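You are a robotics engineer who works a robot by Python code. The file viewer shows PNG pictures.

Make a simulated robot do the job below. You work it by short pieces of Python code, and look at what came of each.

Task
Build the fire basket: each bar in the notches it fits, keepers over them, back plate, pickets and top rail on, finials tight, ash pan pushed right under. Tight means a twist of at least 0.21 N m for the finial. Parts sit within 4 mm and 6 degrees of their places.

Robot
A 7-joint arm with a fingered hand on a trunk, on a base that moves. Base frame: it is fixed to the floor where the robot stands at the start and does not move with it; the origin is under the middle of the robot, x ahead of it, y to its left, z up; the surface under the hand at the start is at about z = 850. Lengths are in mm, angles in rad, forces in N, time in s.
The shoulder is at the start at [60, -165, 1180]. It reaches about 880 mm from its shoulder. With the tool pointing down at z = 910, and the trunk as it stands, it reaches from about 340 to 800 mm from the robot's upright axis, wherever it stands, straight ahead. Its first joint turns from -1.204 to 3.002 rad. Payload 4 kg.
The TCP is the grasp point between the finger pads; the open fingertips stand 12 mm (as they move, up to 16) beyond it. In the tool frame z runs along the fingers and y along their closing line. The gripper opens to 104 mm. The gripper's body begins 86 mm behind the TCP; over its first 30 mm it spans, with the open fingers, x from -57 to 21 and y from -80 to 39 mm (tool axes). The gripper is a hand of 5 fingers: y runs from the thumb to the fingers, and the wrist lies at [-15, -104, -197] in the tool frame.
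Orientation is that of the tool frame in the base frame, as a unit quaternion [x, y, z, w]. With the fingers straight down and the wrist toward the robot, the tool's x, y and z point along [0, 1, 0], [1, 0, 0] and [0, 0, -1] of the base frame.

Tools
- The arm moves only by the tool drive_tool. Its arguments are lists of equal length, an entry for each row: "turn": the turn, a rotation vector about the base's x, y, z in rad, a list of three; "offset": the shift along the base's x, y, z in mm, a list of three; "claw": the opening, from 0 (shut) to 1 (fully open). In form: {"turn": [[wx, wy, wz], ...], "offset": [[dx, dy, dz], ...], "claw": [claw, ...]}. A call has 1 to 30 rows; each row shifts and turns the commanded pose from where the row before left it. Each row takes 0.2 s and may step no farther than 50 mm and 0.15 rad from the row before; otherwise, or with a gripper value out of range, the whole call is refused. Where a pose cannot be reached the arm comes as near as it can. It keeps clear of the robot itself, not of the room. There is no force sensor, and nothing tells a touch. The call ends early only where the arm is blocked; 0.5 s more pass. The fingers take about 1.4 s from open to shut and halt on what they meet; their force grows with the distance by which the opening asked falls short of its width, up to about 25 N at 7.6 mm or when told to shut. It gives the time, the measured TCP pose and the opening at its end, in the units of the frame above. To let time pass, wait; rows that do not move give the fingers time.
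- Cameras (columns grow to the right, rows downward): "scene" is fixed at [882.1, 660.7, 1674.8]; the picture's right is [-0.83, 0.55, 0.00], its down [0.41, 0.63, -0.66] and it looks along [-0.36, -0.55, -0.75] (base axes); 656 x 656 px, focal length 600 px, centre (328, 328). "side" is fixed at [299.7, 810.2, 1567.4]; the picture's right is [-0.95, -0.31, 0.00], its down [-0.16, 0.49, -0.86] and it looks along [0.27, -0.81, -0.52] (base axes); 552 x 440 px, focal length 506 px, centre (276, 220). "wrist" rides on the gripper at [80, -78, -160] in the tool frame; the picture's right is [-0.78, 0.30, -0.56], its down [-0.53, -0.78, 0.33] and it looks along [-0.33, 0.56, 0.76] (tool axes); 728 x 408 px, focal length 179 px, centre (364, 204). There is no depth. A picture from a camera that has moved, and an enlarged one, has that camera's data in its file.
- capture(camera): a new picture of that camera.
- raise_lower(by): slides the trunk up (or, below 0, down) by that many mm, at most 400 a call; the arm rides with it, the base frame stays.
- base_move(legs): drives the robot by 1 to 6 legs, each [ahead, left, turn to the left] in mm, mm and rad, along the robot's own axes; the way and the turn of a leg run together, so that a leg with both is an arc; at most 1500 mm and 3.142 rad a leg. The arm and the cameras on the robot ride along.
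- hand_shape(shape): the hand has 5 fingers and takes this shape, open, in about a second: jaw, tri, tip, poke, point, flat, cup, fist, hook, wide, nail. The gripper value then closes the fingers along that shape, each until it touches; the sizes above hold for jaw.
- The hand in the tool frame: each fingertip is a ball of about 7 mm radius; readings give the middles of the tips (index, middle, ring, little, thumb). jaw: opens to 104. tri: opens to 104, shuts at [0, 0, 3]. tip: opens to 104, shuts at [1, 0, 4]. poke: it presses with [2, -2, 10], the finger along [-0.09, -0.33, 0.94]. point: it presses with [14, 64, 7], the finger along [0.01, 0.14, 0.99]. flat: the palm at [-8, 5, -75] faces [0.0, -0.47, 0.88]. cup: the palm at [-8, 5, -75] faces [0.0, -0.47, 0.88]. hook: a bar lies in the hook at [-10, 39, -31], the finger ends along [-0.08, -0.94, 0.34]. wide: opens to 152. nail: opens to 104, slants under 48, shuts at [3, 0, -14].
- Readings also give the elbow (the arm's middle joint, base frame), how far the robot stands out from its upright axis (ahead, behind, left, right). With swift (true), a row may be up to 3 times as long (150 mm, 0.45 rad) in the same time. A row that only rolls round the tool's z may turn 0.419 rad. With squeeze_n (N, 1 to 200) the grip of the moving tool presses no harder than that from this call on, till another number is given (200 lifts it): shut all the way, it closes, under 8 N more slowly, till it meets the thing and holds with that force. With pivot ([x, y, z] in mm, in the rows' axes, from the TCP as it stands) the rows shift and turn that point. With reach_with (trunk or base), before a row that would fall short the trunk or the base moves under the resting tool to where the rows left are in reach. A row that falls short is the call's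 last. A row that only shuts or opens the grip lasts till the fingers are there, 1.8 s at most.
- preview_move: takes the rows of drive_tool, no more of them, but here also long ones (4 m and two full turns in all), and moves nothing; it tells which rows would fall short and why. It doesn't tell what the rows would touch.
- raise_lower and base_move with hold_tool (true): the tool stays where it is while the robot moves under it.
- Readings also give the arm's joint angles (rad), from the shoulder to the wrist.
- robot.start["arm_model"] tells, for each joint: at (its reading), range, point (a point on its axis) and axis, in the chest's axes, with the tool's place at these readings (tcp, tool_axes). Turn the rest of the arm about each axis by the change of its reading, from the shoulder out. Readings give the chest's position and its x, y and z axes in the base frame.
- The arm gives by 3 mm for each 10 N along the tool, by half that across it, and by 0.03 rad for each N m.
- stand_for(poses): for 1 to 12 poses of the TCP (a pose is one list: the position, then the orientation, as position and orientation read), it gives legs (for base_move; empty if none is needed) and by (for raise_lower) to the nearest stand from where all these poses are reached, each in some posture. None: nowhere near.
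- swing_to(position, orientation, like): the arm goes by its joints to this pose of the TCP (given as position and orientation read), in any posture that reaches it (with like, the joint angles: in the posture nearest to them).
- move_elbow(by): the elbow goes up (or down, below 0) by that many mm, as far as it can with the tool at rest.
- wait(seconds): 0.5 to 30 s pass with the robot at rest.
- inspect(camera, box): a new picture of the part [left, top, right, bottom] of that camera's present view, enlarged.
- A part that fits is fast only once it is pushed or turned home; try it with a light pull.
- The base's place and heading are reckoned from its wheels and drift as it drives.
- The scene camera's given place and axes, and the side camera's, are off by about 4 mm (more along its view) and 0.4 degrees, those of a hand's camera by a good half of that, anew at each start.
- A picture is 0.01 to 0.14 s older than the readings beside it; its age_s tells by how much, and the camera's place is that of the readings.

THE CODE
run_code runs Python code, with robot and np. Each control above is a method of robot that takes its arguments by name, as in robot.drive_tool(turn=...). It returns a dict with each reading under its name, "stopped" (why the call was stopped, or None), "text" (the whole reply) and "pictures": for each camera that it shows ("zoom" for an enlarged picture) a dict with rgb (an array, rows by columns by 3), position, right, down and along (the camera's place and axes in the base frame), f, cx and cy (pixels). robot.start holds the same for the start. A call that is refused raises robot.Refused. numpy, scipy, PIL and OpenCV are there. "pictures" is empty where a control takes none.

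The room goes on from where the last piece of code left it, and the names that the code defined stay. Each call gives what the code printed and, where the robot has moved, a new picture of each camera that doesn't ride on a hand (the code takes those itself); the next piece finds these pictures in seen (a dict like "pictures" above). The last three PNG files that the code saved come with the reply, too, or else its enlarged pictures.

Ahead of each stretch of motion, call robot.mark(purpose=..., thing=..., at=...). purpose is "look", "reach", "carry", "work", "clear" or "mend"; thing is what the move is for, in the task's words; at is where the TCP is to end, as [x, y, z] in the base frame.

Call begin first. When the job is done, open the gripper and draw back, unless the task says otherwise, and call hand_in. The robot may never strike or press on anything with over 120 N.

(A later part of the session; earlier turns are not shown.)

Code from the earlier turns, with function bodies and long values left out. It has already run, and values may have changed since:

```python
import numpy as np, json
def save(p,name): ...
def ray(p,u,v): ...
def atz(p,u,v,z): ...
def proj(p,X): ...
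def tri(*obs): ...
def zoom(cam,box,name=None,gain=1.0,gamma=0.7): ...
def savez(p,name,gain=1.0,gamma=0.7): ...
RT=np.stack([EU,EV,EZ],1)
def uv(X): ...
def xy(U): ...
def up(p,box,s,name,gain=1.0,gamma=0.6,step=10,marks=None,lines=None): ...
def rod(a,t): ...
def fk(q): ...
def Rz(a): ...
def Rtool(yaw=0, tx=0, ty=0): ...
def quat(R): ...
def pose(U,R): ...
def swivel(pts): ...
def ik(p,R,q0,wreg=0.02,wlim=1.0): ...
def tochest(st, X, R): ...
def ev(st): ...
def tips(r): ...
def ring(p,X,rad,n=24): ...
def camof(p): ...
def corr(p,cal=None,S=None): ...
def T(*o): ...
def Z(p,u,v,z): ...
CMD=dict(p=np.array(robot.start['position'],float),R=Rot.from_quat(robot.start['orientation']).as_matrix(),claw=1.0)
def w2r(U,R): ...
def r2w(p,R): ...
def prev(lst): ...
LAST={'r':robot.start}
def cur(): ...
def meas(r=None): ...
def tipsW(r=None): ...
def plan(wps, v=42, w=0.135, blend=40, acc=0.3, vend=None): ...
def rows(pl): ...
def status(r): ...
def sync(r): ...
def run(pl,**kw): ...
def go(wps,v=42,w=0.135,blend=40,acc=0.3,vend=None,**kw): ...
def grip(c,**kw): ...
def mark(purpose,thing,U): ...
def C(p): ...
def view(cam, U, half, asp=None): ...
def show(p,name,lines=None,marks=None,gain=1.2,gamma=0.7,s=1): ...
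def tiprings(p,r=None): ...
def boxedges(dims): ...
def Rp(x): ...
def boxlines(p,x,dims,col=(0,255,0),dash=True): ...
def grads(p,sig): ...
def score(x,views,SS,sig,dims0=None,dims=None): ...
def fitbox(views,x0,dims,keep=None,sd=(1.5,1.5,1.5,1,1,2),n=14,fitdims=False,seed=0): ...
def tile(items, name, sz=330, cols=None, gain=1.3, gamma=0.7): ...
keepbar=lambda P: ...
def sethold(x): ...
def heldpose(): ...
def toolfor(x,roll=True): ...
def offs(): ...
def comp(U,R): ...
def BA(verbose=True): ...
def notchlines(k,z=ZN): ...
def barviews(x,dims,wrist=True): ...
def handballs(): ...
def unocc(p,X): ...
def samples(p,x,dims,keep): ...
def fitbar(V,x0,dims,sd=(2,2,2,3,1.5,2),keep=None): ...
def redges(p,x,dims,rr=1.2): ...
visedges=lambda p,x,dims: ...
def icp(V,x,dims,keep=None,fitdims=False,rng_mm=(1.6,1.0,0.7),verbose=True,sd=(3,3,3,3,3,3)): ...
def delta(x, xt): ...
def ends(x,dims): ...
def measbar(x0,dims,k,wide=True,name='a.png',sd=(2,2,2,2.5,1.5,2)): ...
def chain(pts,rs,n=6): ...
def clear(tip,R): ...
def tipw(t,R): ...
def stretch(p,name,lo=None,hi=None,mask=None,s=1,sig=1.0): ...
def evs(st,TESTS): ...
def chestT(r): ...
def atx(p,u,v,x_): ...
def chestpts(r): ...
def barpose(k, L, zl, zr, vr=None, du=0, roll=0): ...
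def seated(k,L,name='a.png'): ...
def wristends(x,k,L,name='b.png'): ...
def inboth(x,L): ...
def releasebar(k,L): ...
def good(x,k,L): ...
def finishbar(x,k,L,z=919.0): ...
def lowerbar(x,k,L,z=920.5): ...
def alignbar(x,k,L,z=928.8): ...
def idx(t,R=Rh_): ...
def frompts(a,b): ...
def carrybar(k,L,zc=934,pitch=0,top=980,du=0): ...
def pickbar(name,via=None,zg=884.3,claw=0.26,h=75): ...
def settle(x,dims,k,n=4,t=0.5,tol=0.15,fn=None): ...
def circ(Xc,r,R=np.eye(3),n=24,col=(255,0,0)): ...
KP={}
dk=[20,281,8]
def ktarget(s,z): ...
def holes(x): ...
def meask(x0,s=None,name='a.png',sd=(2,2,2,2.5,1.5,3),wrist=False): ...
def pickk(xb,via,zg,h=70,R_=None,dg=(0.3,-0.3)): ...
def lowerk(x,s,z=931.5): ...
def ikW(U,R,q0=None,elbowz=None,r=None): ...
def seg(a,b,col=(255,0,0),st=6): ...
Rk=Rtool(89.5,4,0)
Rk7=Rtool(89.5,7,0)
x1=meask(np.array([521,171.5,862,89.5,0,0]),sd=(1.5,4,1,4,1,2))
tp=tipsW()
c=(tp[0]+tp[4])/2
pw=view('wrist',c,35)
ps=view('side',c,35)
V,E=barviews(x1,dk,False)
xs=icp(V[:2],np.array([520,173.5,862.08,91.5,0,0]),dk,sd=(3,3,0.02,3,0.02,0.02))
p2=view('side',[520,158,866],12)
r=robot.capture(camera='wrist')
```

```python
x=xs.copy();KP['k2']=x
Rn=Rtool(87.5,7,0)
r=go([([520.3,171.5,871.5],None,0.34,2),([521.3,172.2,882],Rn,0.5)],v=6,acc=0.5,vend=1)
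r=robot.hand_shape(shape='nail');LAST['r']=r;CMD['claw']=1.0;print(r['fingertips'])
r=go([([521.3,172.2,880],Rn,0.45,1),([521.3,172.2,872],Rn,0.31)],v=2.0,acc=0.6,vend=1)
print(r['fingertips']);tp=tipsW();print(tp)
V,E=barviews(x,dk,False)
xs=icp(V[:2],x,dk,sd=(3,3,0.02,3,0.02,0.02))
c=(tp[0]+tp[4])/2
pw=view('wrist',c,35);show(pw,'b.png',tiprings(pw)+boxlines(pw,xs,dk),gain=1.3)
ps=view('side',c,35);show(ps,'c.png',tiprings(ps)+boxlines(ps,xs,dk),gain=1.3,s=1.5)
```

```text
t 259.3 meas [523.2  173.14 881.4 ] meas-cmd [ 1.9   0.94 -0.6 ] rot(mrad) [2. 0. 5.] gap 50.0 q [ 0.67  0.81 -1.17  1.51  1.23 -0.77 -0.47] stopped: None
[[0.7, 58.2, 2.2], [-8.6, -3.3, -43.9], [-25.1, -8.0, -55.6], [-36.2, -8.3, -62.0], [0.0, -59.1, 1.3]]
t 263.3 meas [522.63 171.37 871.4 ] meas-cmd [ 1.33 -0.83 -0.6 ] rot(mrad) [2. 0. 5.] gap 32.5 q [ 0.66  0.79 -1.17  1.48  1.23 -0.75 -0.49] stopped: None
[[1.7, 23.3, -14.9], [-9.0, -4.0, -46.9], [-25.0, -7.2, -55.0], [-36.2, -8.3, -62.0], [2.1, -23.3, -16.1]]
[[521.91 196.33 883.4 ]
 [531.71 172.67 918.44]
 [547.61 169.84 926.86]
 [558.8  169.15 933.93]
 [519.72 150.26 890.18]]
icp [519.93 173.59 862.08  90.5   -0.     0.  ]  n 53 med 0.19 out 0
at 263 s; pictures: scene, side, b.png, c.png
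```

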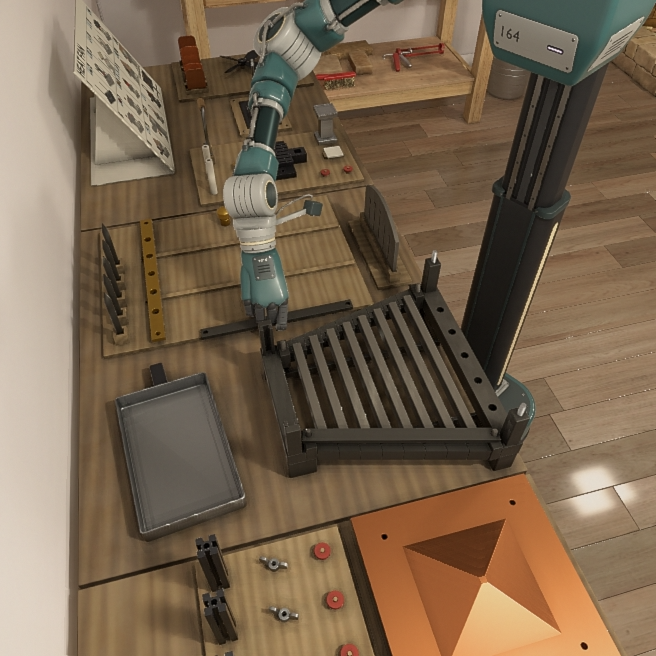

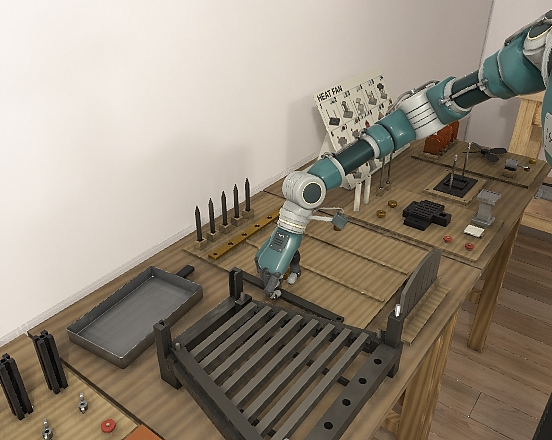

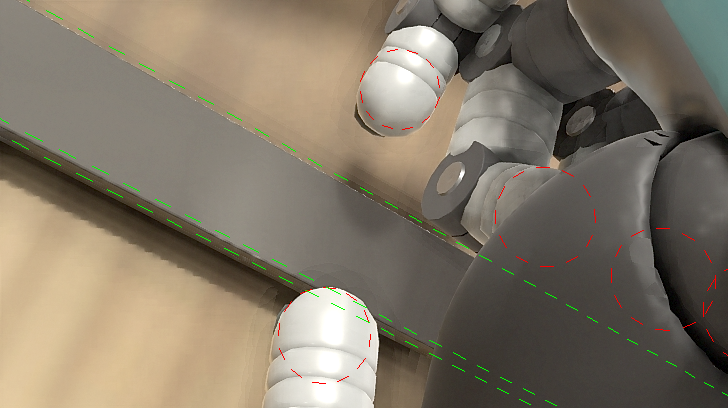

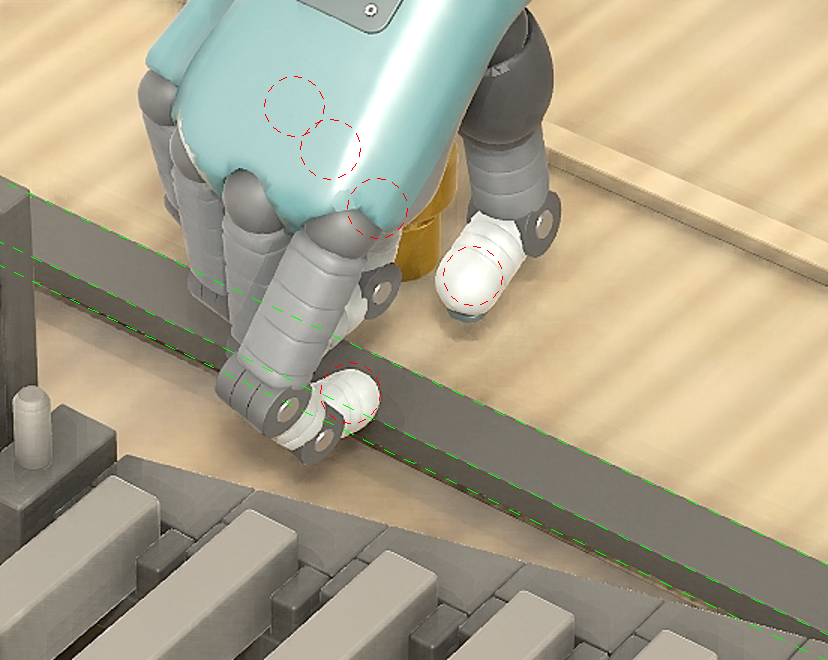

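```python
Rn=Rtool(90,7,0)
mark('reach','keeper',[521,172,850])
r=go([([520.9,171.8,862],Rn,0.31,3),([520.9,171.8,850.3],Rn,0.31)],v=8,acc=0.4,vend=0.5)
print(r['fingertips']);print(tipsW()[[0,4]])
r=grip(0.10,squeeze_n=200)
r=robot.wait(seconds=0.8);LAST['r']=r;status(r)
print(r['fingertips']);tp=tipsW();print(tp[[0,4]])
c=(tp[0]+tp[4])/2
pw=view('wrist',c,35);show(pw,'b.png',tiprings(pw),gain=1.3)
ps=view('side',c,35);show(ps,'c.png',tiprings(ps),gain=1.3,s=1.5)
V,E=barviews(x,dk,False)
xs=icp(V[:2],x,dk,sd=(3,3,0.5,3,1,5))
tile([(p,e,24,boxlines(p,xs,dk)) for p,e in zip(V[:3],E)],'a.png',sz=330,cols=3)
```

```text
t 264.9 meas [522.6  173.36 849.6 ] meas-cmd [ 1.7   1.56 -0.7 ] rot(mrad) [ 5. -3.  2.] gap 32.0 q [ 0.65  0.76 -1.18  1.41  1.27 -0.73 -0.6 ] stopped: None
[[1.7, 23.3, -14.9], [-9.0, -4.0, -46.9], [-25.0, -7.2, -55.0], [-36.2, -8.3, -62.0], [2.8, -24.2, -14.9]]
[[520.82 198.24 861.67]
 [519.79 151.06 867.22]]
t 266.0 meas [522.85 173.24 849.7 ] meas-cmd [ 1.95  1.44 -0.6 ] rot(mrad) [ 5. -3. -0.] gap 17.2 q [ 0.65  0.76 -1.18  1.41  1.27 -0.73 -0.59] stopped: None
t 266.8 meas [522.34 173.8  849.5 ] meas-cmd [ 1.44  2.   -0.8 ] rot(mrad) [ 5. -5.  4.] gap 16.1 q [ 0.65  0.76 -1.18  1.41  1.27 -0.73 -0.6 ] stopped: None
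[[3.4, 15.1, -15.0], [-9.0, -1.4, -59.2], [-24.6, -5.6, -65.6], [-36.6, -5.5, -69.7], [1.6, -13.7, -15.9]]
[[518.81 190.53 862.62]
 [520.71 162.04 866.88]]
icp [519.03 175.06 862.01  91.98   0.06   1.68]  n 48 med 0.1 out 0
at 267 s; pictures: scene, side, b.png, c.png, a.png
```

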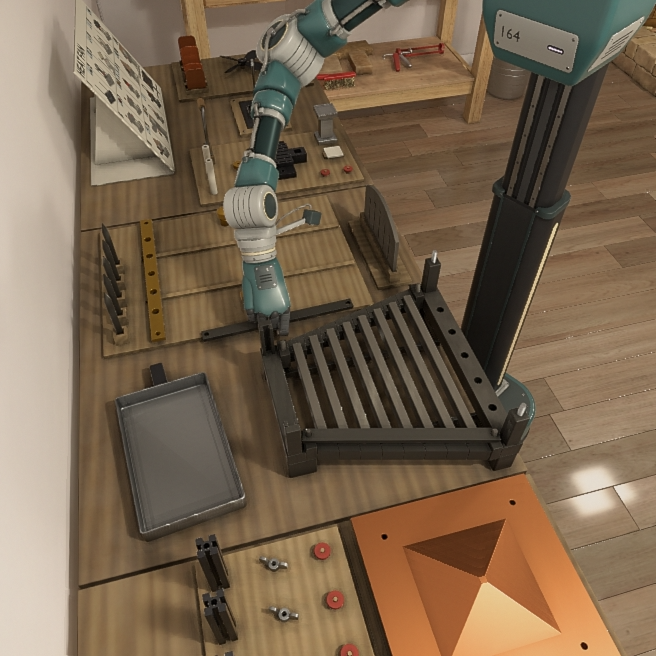

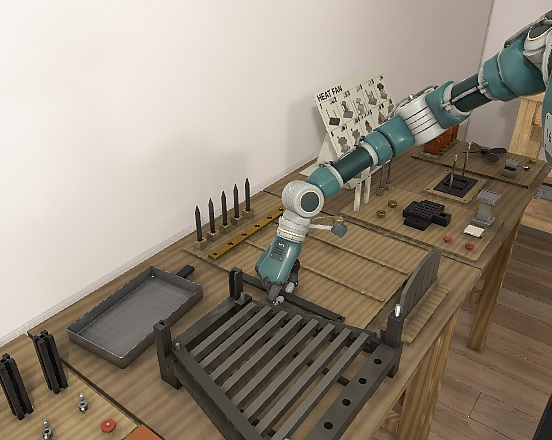

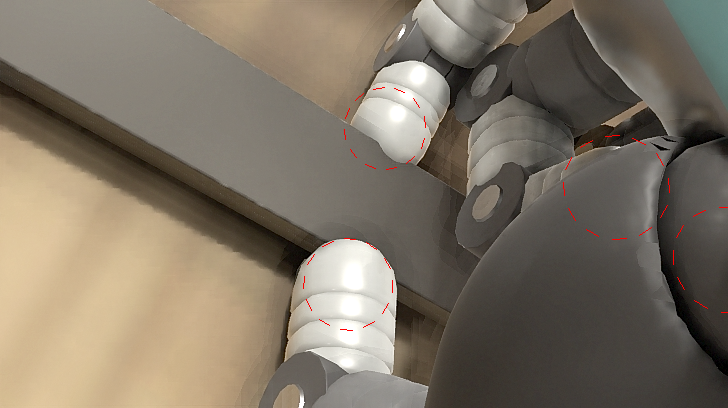

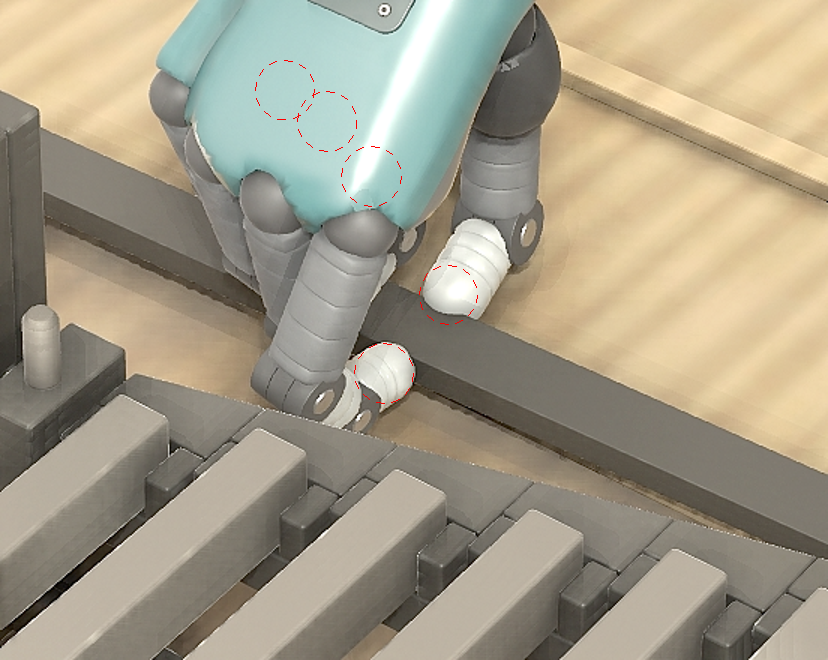

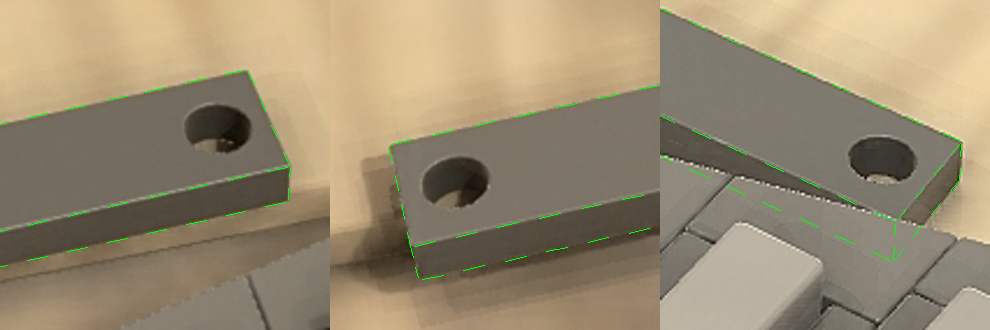

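```python
x=xs.copy();sethold(x)
xt=ktarget('R',955);mark('carry','keeper',[xt[0],xt[1],916])
U,R=cur()
r=go([(U+[0,0,16],None,None)],v=6,acc=0.5,vend=1)
r=robot.wait(seconds=0.5);LAST['r']=r;print(r['finger_gap'],r['fingertips'])
x1=meask(heldpose(),sd=(2,2,6,2.5,2.5,6))
tp=tipsW();c=(tp[0]+tp[4])/2
pw=view('wrist',c,35);show(pw,'b.png',tiprings(pw)+boxlines(pw,x1,dk),gain=1.3)
ps=view('side',c,35);show(ps,'c.png',tiprings(ps)+boxlines(ps,x1,dk),gain=1.3,s=1.5)
```

```text
in hand [  3.25  -0.19 -12.59]
t 268.2 meas [523.3  172.54 866.  ] meas-cmd [ 2.4   0.74 -0.3 ] rot(mrad) [ 3. -1.  4.] gap 15.4 q [ 0.66  0.78 -1.18  1.45  1.26 -0.75 -0.56] stopped: None
15.4 [[3.4, 15.1, -15.0], [-9.0, -1.4, -59.2], [-24.5, -2.9, -66.5], [-36.6, -5.5, -69.7], [2.8, -14.2, -16.4]]
fit [519.06 174.54 876.78  90.63  -1.76   2.47] score 96.6 of 118 others [(96.6, 0.2), (96.6, 0.2), (96.5, 0.1), (91.4, 2.0), (83.0, 5.5)]
icp [519.09 174.49 876.72  90.63  -1.74   1.89]  n 112 med 0.33 out 0
at 269 s; pictures: scene, side, a.png, b.png, c.png
```

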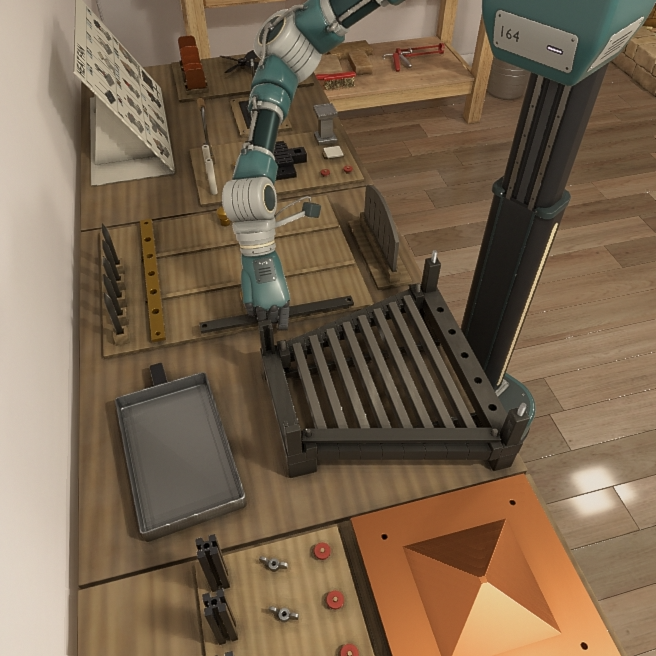

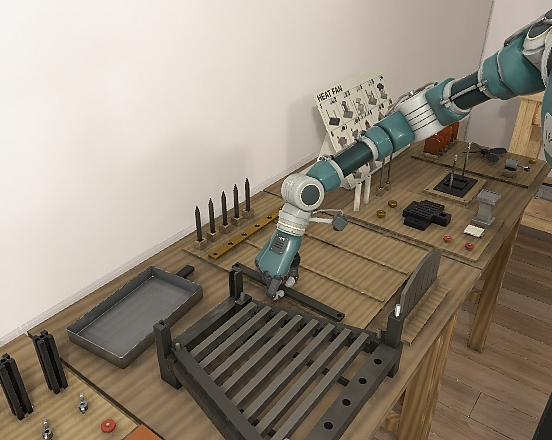

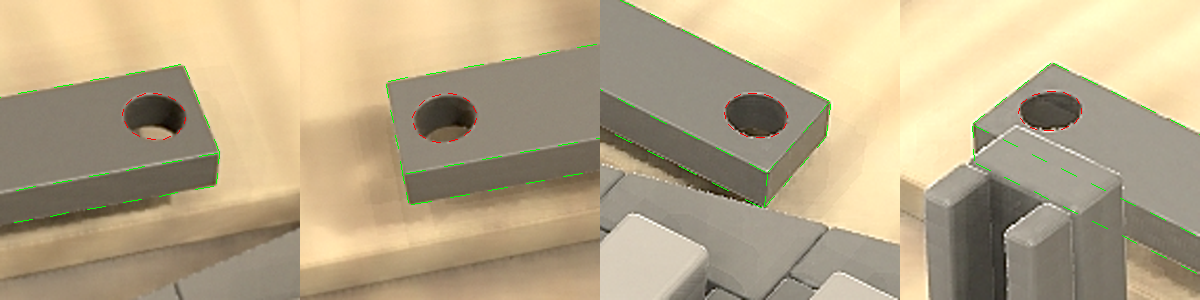

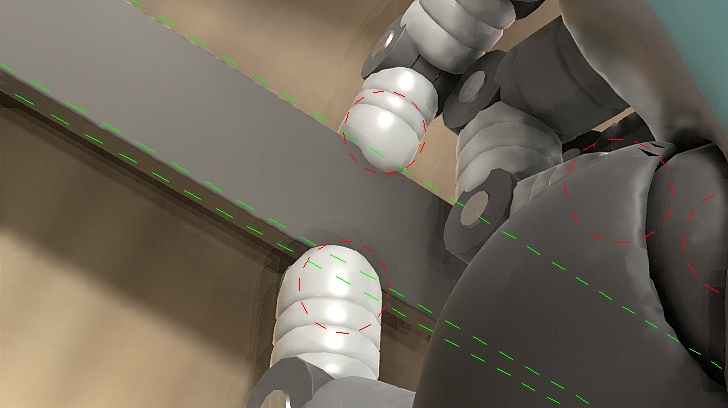

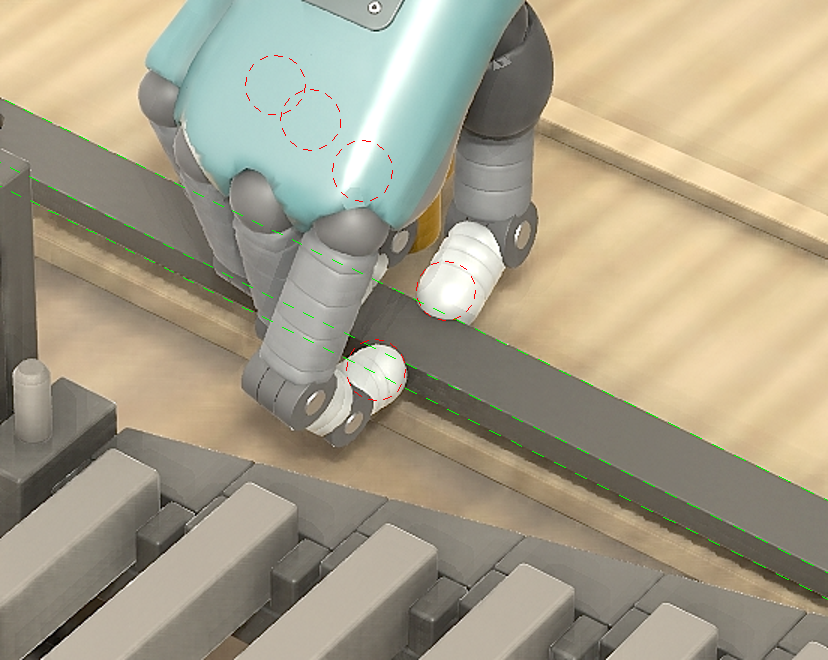

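```python
r=robot.wait(seconds=1.5);LAST['r']=r;print(r['finger_gap'],r['fingertips'])
x2=meask(x1,sd=(1,1,2,1.5,2,4))
sethold(x2)
xt=ktarget('R',958)
for dv in (30,0):
    U,R=delta(x2,xt+[0,dv,0,0,0,0]);print(U,ikW(U,R))
U,R=delta(x2,ktarget('R',930));print(U,ikW(U,R))
```

```text
15.4 [[3.4, 15.1, -15.0], [-9.0, -1.4, -59.2], [-24.5, -2.9, -66.5], [-36.6, -5.5, -69.7], [2.8, -14.2, -16.4]]
fit [518.93 174.77 876.85  90.67  -1.69   2.68] score 96.9 of 119 others [(96.9, 0.0), (96.9, 0.0), (96.9, 0.1), (96.8, 0.2), (96.7, 0.4)]
icp [518.97 174.68 876.66  90.65  -1.67   1.88]  n 113 med 0.29 out 1
in hand [  4.06   0.7  -11.13]
[407.43 289.12 947.5 ] (array([ 0.78,  0.6 , -1.24,  1.7 ,  1.13, -0.98, -0.35]), np.float64(0.00018159202220988942), array([ 421.27, -106.8 , 1187.87]))
[407.43 259.12 947.5 ] (array([ 0.75,  0.68, -1.23,  1.77,  1.14, -0.96, -0.36]), np.float64(0.00019642785269279695), array([ 418.48, -135.92, 1193.12]))
[407.43 259.12 919.5 ] (array([ 0.71,  0.66, -1.24,  1.7 ,  1.13, -0.91, -0.41]), np.float64(0.00016562623205818052), array([ 411.84, -132.35, 1183.24]))
at 270 s; pictures: scene, side, a.png
```

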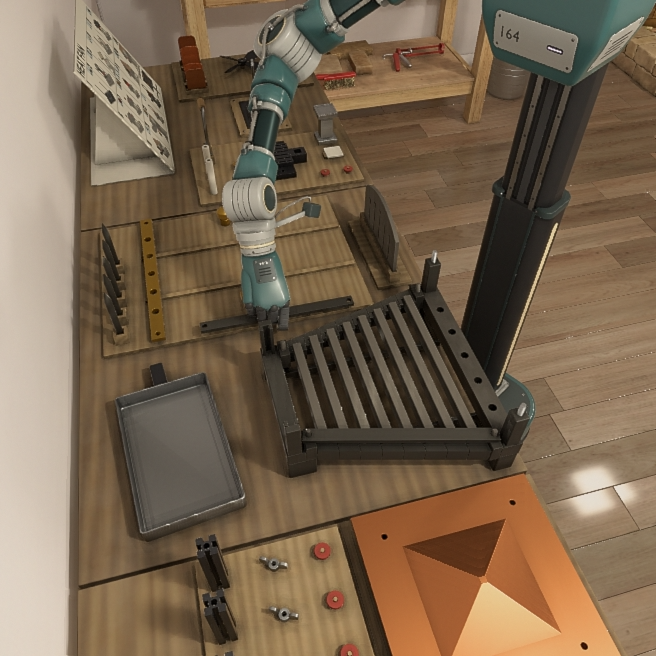

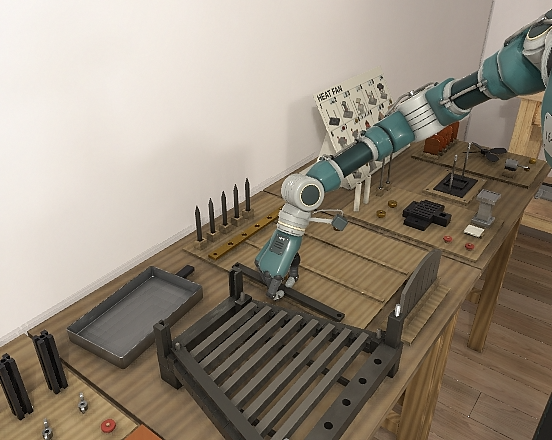

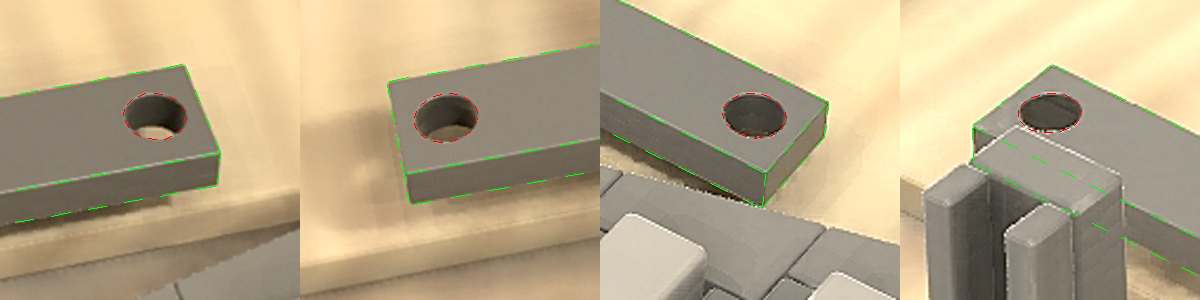

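```python
def boxdist(P,lo,hi):
    d=np.maximum(np.maximum(np.array(lo)-P,P-np.array(hi)),0);return np.linalg.norm(d,axis=-1)
OB={'FRpost':([243,211.5,851],[264,231.5,1006]),'BRpost':([547,274,851],[567,294,979]),'plate':([276,-57,851],[286,128,980]),'pinF':([273,223,900],[281,231,941.6]),'pinB':([529,291,900],[537,299,941.6]),'fin':([548,106,851],[579,137,902])}
def pathclear(pl,x,dims,OB):
    U0,R0=cur();Rt0=RT.T@R0;loc=np.array([[a*dims[0]/2,b*dims[1]/2,c*dims[2]/2] for a in(-1,0,1) for b in np.linspace(-1,1,41) for c in(-1,0,1)])
    P=(x[:3]+loc@Rp(x).T-U0)@Rt0;out={}
    for i,(U,R,c) in enumerate(pl):
        W=U+P@(RT.T@R).T
        for k,(lo,hi) in OB.items():
            d=boxdist(W,lo,hi).min()
            if k not in out or d<out[k][0]: out[k]=(round(float(d),1),i)
    print(len(pl),'rows',out)
ks=[[505,180,948,92,0,1.9],[428,203,960,106,0,1.9],[405.2,224,960,117,0,1.9],[405.2,261.2,954,110,0,1.9]]
wps=[delta(x2,np.array(k,float))+(None,b) for k,b in zip(ks,(35,20,15,0))]
pl=plan(wps,v=24,w=0.06,acc=0.2,vend=0.6);pathclear(pl,x2,dk,OB)
print([ikW(U,R)[0].round(2)[5] for U,R,c in pl[::3]])
r=run(pl)
r=robot.wait(seconds=0.5);LAST['r']=r;print(r['finger_gap'])
x3=meask(heldpose(),'R',sd=(2,2,3,2.5,2.5,4),wrist=True)
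```

```text
19 rows {'FRpost': (5.7, 18), 'BRpost': (3.7, 10), 'plate': (24.1, 11), 'pinF': (8.1, 18), 'pinB': (8.7, 18), 'fin': (28.1, 0)}
[np.float64(-0.76), np.float64(-0.82), np.float64(-0.92), np.float64(-0.97), np.float64(-1.01), np.float64(-1.0), np.float64(-1.0)]
t 274.3 meas [408.97 258.33 942.6 ] meas-cmd [ 1.27 -0.69 -0.99] rot(mrad) [1. 0. 2.] gap 15.4 q [ 0.78  0.65 -1.25  1.72  1.19 -1.   -0.47] stopped: None
15.4
fit [405.34 260.59 954.45 110.43  -0.45   2.57] score 98.2 of 117 others [(98.2, 0.0), (98.2, 0.0), (98.2, 0.0), (98.2, 0.1), (84.8, 2.5)]
icp [405.42 260.4  954.27 110.4   -0.41   1.77]  n 104 med 0.29 out 0
front hole - pin [  4.06 -13.02   7.81] rear hole - pin [-3.54 11.25  9.54]
at 275 s; pictures: scene, side, a.png
```

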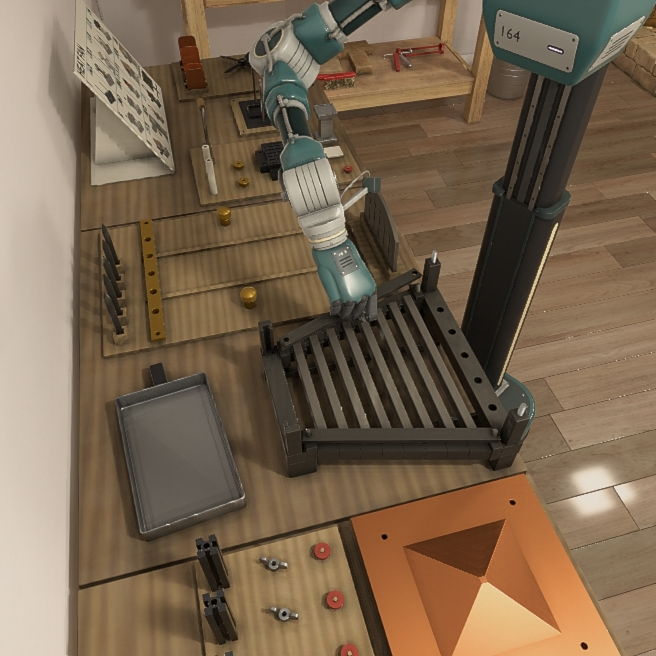

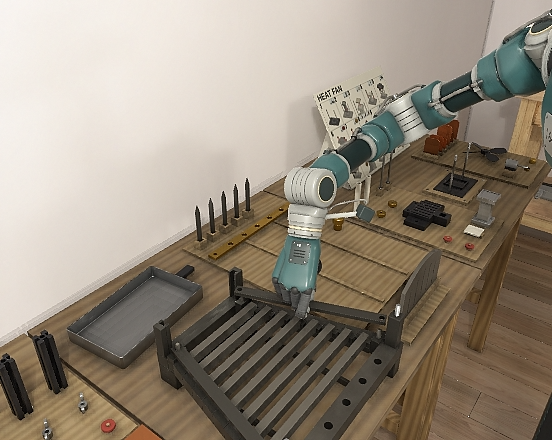

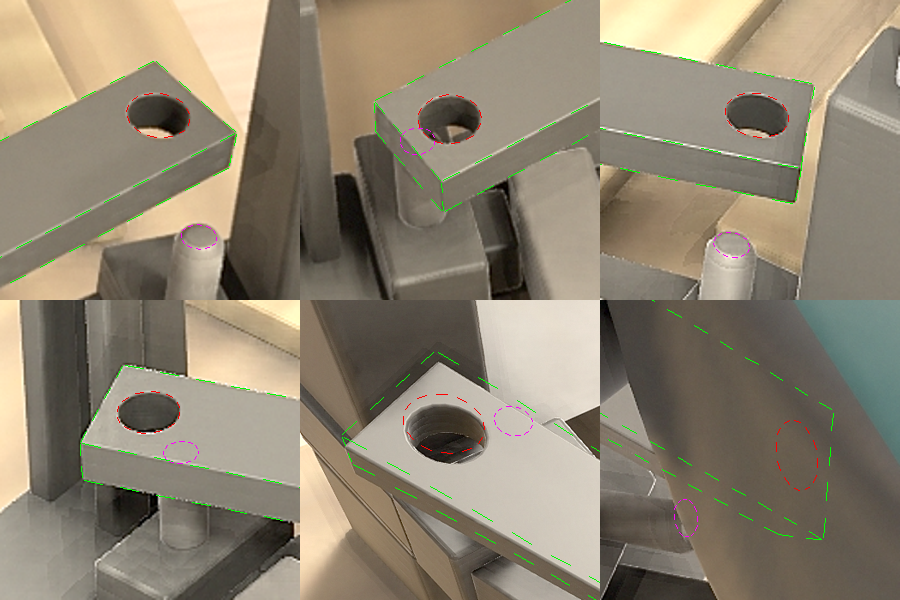

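```python
xt=ktarget('R',948.4);xt[5]=1.0
U,R=delta(x3,xt)
r=go([(U,R,None)],v=10,w=0.025,acc=0.3,vend=0.5)
r=robot.wait(seconds=0.5);LAST['r']=r
x4=meask(xt,'R',sd=(1,1,1.5,1.5,1.5,2),wrist=True)
```

```text
t 276.9 meas [409.63 259.5  936.9 ] meas-cmd [ 2.38 -0.21 -0.77] rot(mrad) [ 0. -1.  4.] gap 15.4 q [ 0.75  0.66 -1.24  1.74  1.13 -0.97 -0.36] stopped: None
fit [405.18 261.15 948.57 105.03  -0.01   1.92] score 95.5 of 120 others [(95.5, 0.0), (95.5, 0.0), (95.5, 0.0), (95.4, 0.2), (90.2, 1.3)]
icp [405.23 260.98 948.49 104.95   0.04   1.39]  n 109 med 0.25 out 1
front hole - pin [-0.   -0.42  3.07] rear hole - pin [ 0.06 -0.17  2.72]
at 277 s; pictures: scene, side, a.png
```

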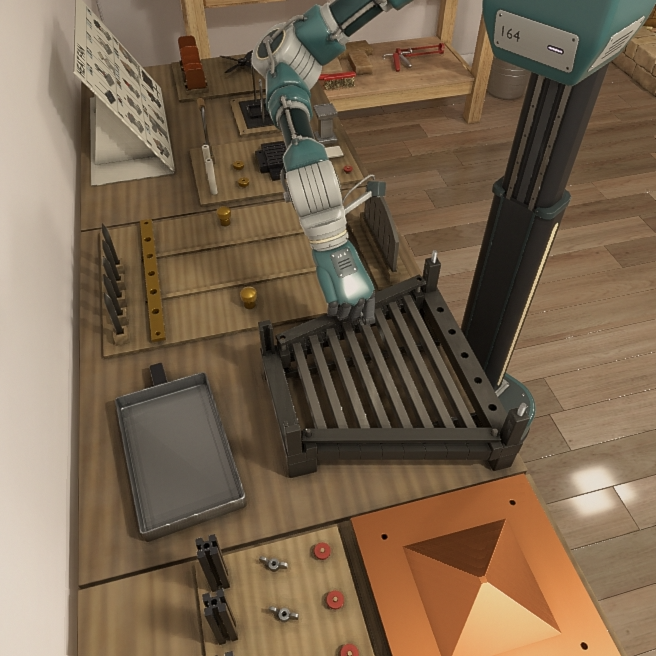

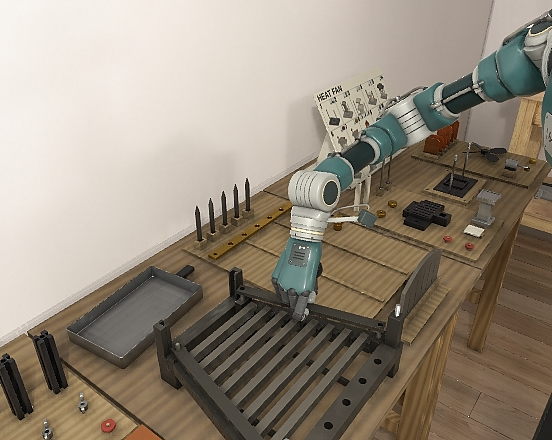

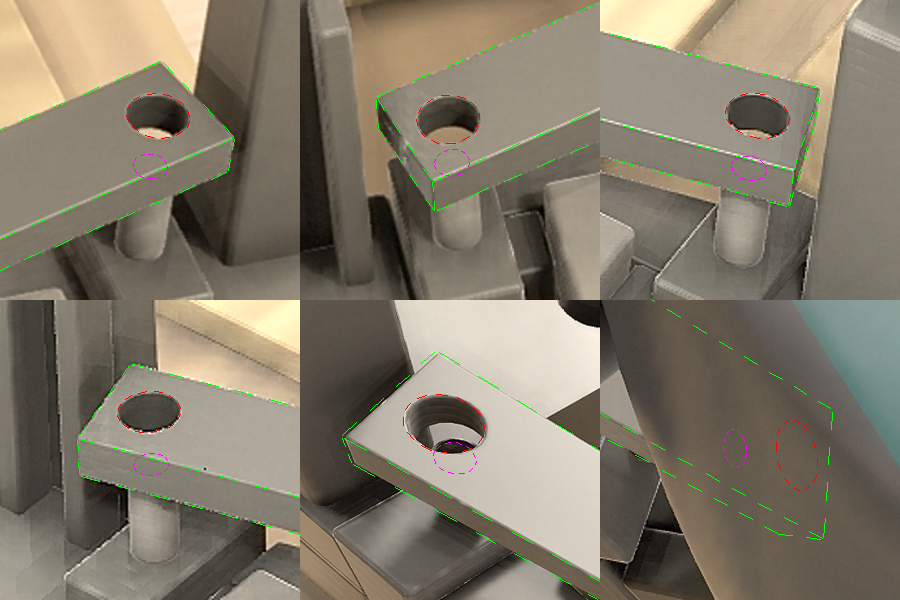

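```python
x5=lowerk(x4,'R',z=933.5)
tp=tipsW();c=(tp[0]+tp[4])/2;print(tp[[0,4]])
ps=view('side',c,35);show(ps,'c.png',tiprings(ps),gain=1.3,s=1.5)
```

```text
t 279.9 meas [408.52 260.6  922.3 ] meas-cmd [ 1.3   0.57 -0.36] rot(mrad) [-5. -5.  5.] gap 15.4 q [ 0.73  0.65 -1.24  1.7   1.13 -0.94 -0.39] stopped: None
extra give [-0.98  0.81  0.51]
fit [405.37 262.19 932.63 104.93  -0.54   1.55] score 99.8 of 120 others [(99.8, 0.0), (99.8, 0.0), (99.7, 0.1), (95.1, 1.1), (95.1, 1.1)]
icp [405.44 262.23 932.72 104.88  -0.48   0.9 ]  n 109 med 0.23 out 2
front hole - pin [  0.19   1.03 -13.9 ] rear hole - pin [  0.33   0.95 -11.85]
[[401.6  275.95 935.76]
 [409.38 248.   940.16]]
at 280 s; pictures: scene, side, a.png, c.png
```

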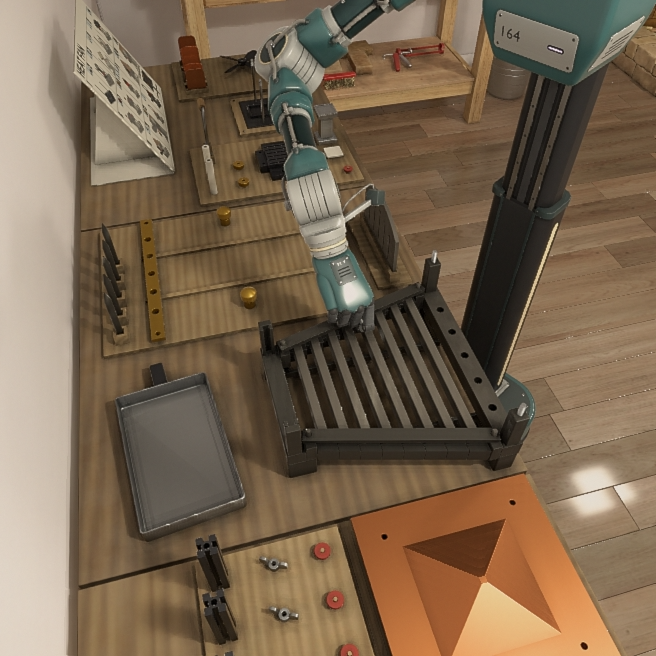

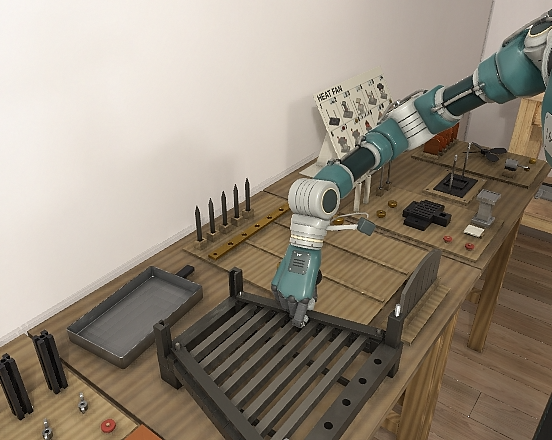

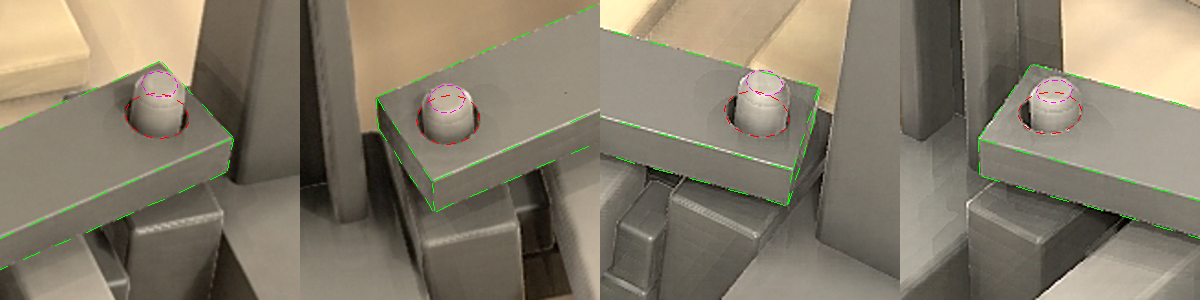

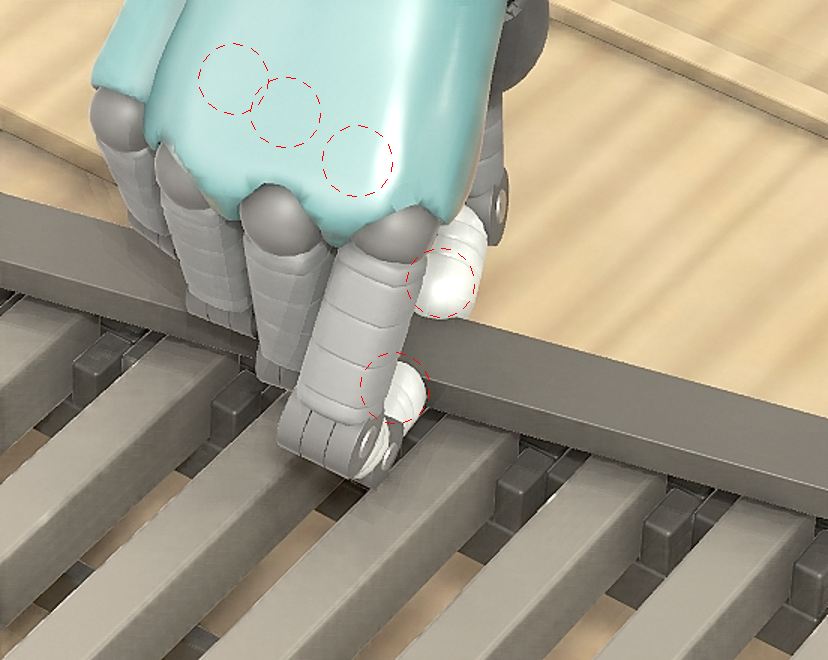

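```python
Pa=view('scene',[281,35,920],110);Pb=view('side',[281,35,920],140)
show(Pa,'a.png',gain=1.3,s=1.4);show(Pb,'b.png',gain=1.3,s=1.7)
Pw=view('wrist',[281,60,930],150);show(Pw,'c.png',gain=1.3,s=1.3)
```

```text
at 280 s; pictures: a.png, b.png, c.png
```

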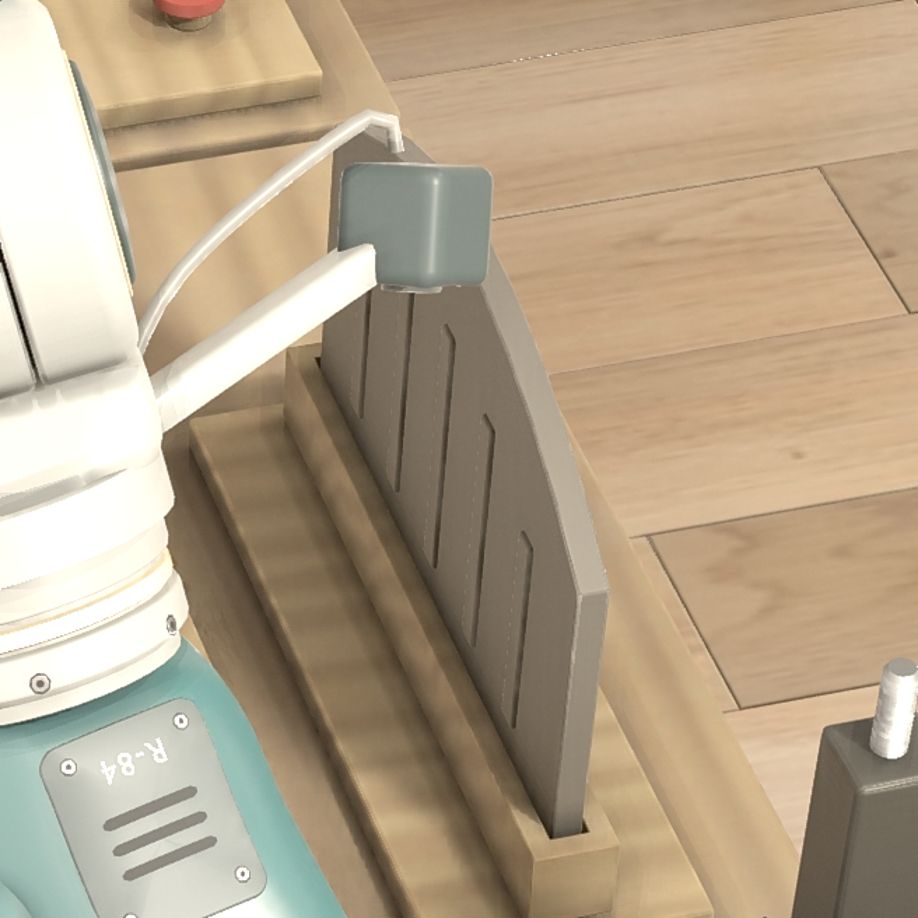

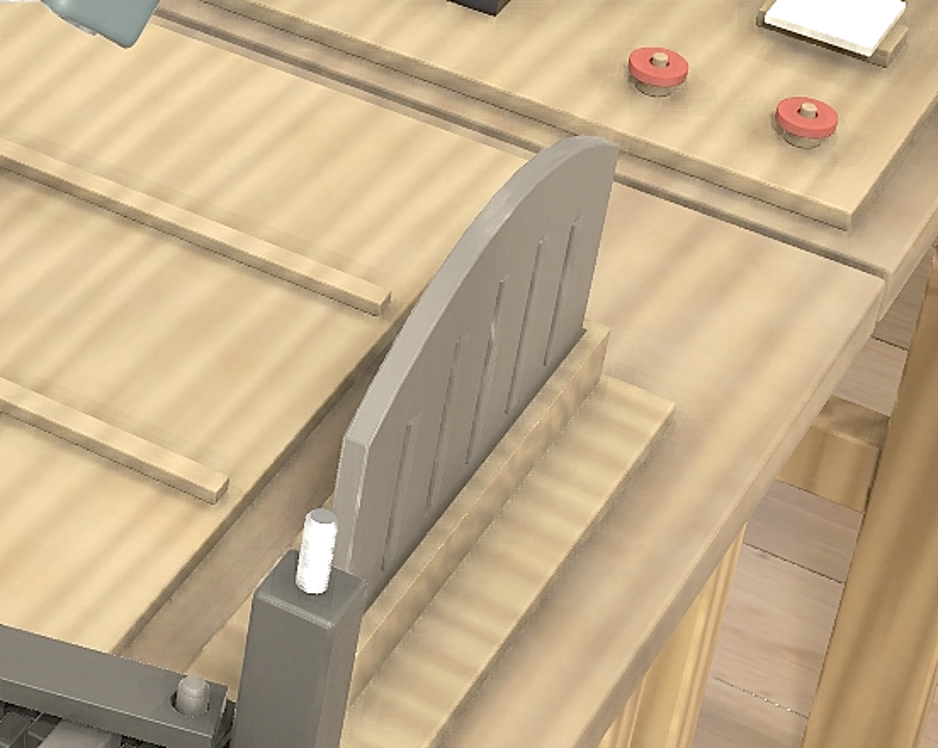

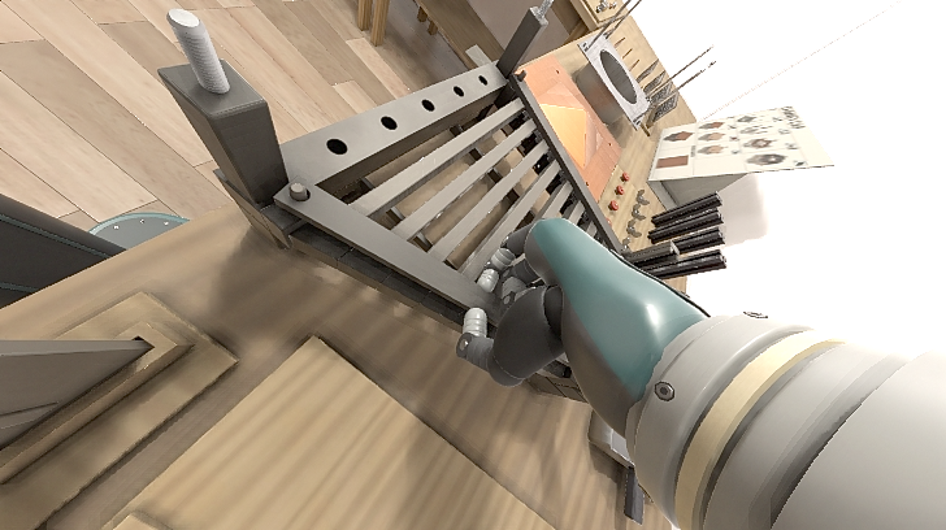

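```python
a=lambda u,v:(Pa,u/1.4,v/1.4);b=lambda u,v:(Pb,u/1.7,v/1.7)
c1=T(a(581,597),b(345,437));c2=T(a(607,592),b(365,443));print(c1,c2)
def onu(p,u,v,U0):
    A=Z(p,u,v,900);B=Z(p,u,v,1000);t=(U0-A[0])/(B[0]-A[0]);return A+t*(B-A)
print('far shoulder',Z(*b(619,146),c2[2]),Z(*a(333,150),c1[2]))
print('slot near',onu(*a(553,838),c1[0]),onu(*a(582,834),c2[0]))
print('holder corners',Z(*a(534,860),873),Z(*a(617,847),873))
def platelines(x,L=184,t=8,hs=94,ha=24,col=(0,255,0)):
    # x: centre of the lower edge
    R=Rp(x);out=[];Rr=(L*L/4+ha*ha)/(2*ha)
    for s in(-1,1):
        ys=np.linspace(-L/2,L/2,41);P=[np.array([s*t/2,y,hs+ha-Rr+np.sqrt(Rr*Rr-y*y)]) for y in ys]
        out+=[(xy(x[:3]+R@P[i]),xy(x[:3]+R@P[i+1]),col) for i in range(0,40,2)]
        for e in(-1,1): out+=seg(x[:3]+R@[s*t/2,e*L/2,0],x[:3]+R@[s*t/2,e*L/2,hs],col,4)
        out+=seg(x[:3]+R@[s*t/2,-L/2,0],x[:3]+R@[s*t/2,L/2,0],col,4)
    return out
xp=np.array([281,34.5,859,0,0,0.])
show(Pa,'a.png',platelines(xp),gain=1.3,s=1.4);show(Pb,'b.png',platelines(xp),gain=1.3,s=1.7)
```

```text
[284.14 125.77 952.63] [278.22 126.19 953.45]
far shoulder [276.5  -56.17 953.45] [287.51 -48.13 952.63]
slot near [284.14 125.49 878.29] [278.22 128.5  880.88]
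holder corners [288.67 126.27 873.  ] [268.27 127.13 873.  ]
at 280 s; pictures: a.png, b.png
```

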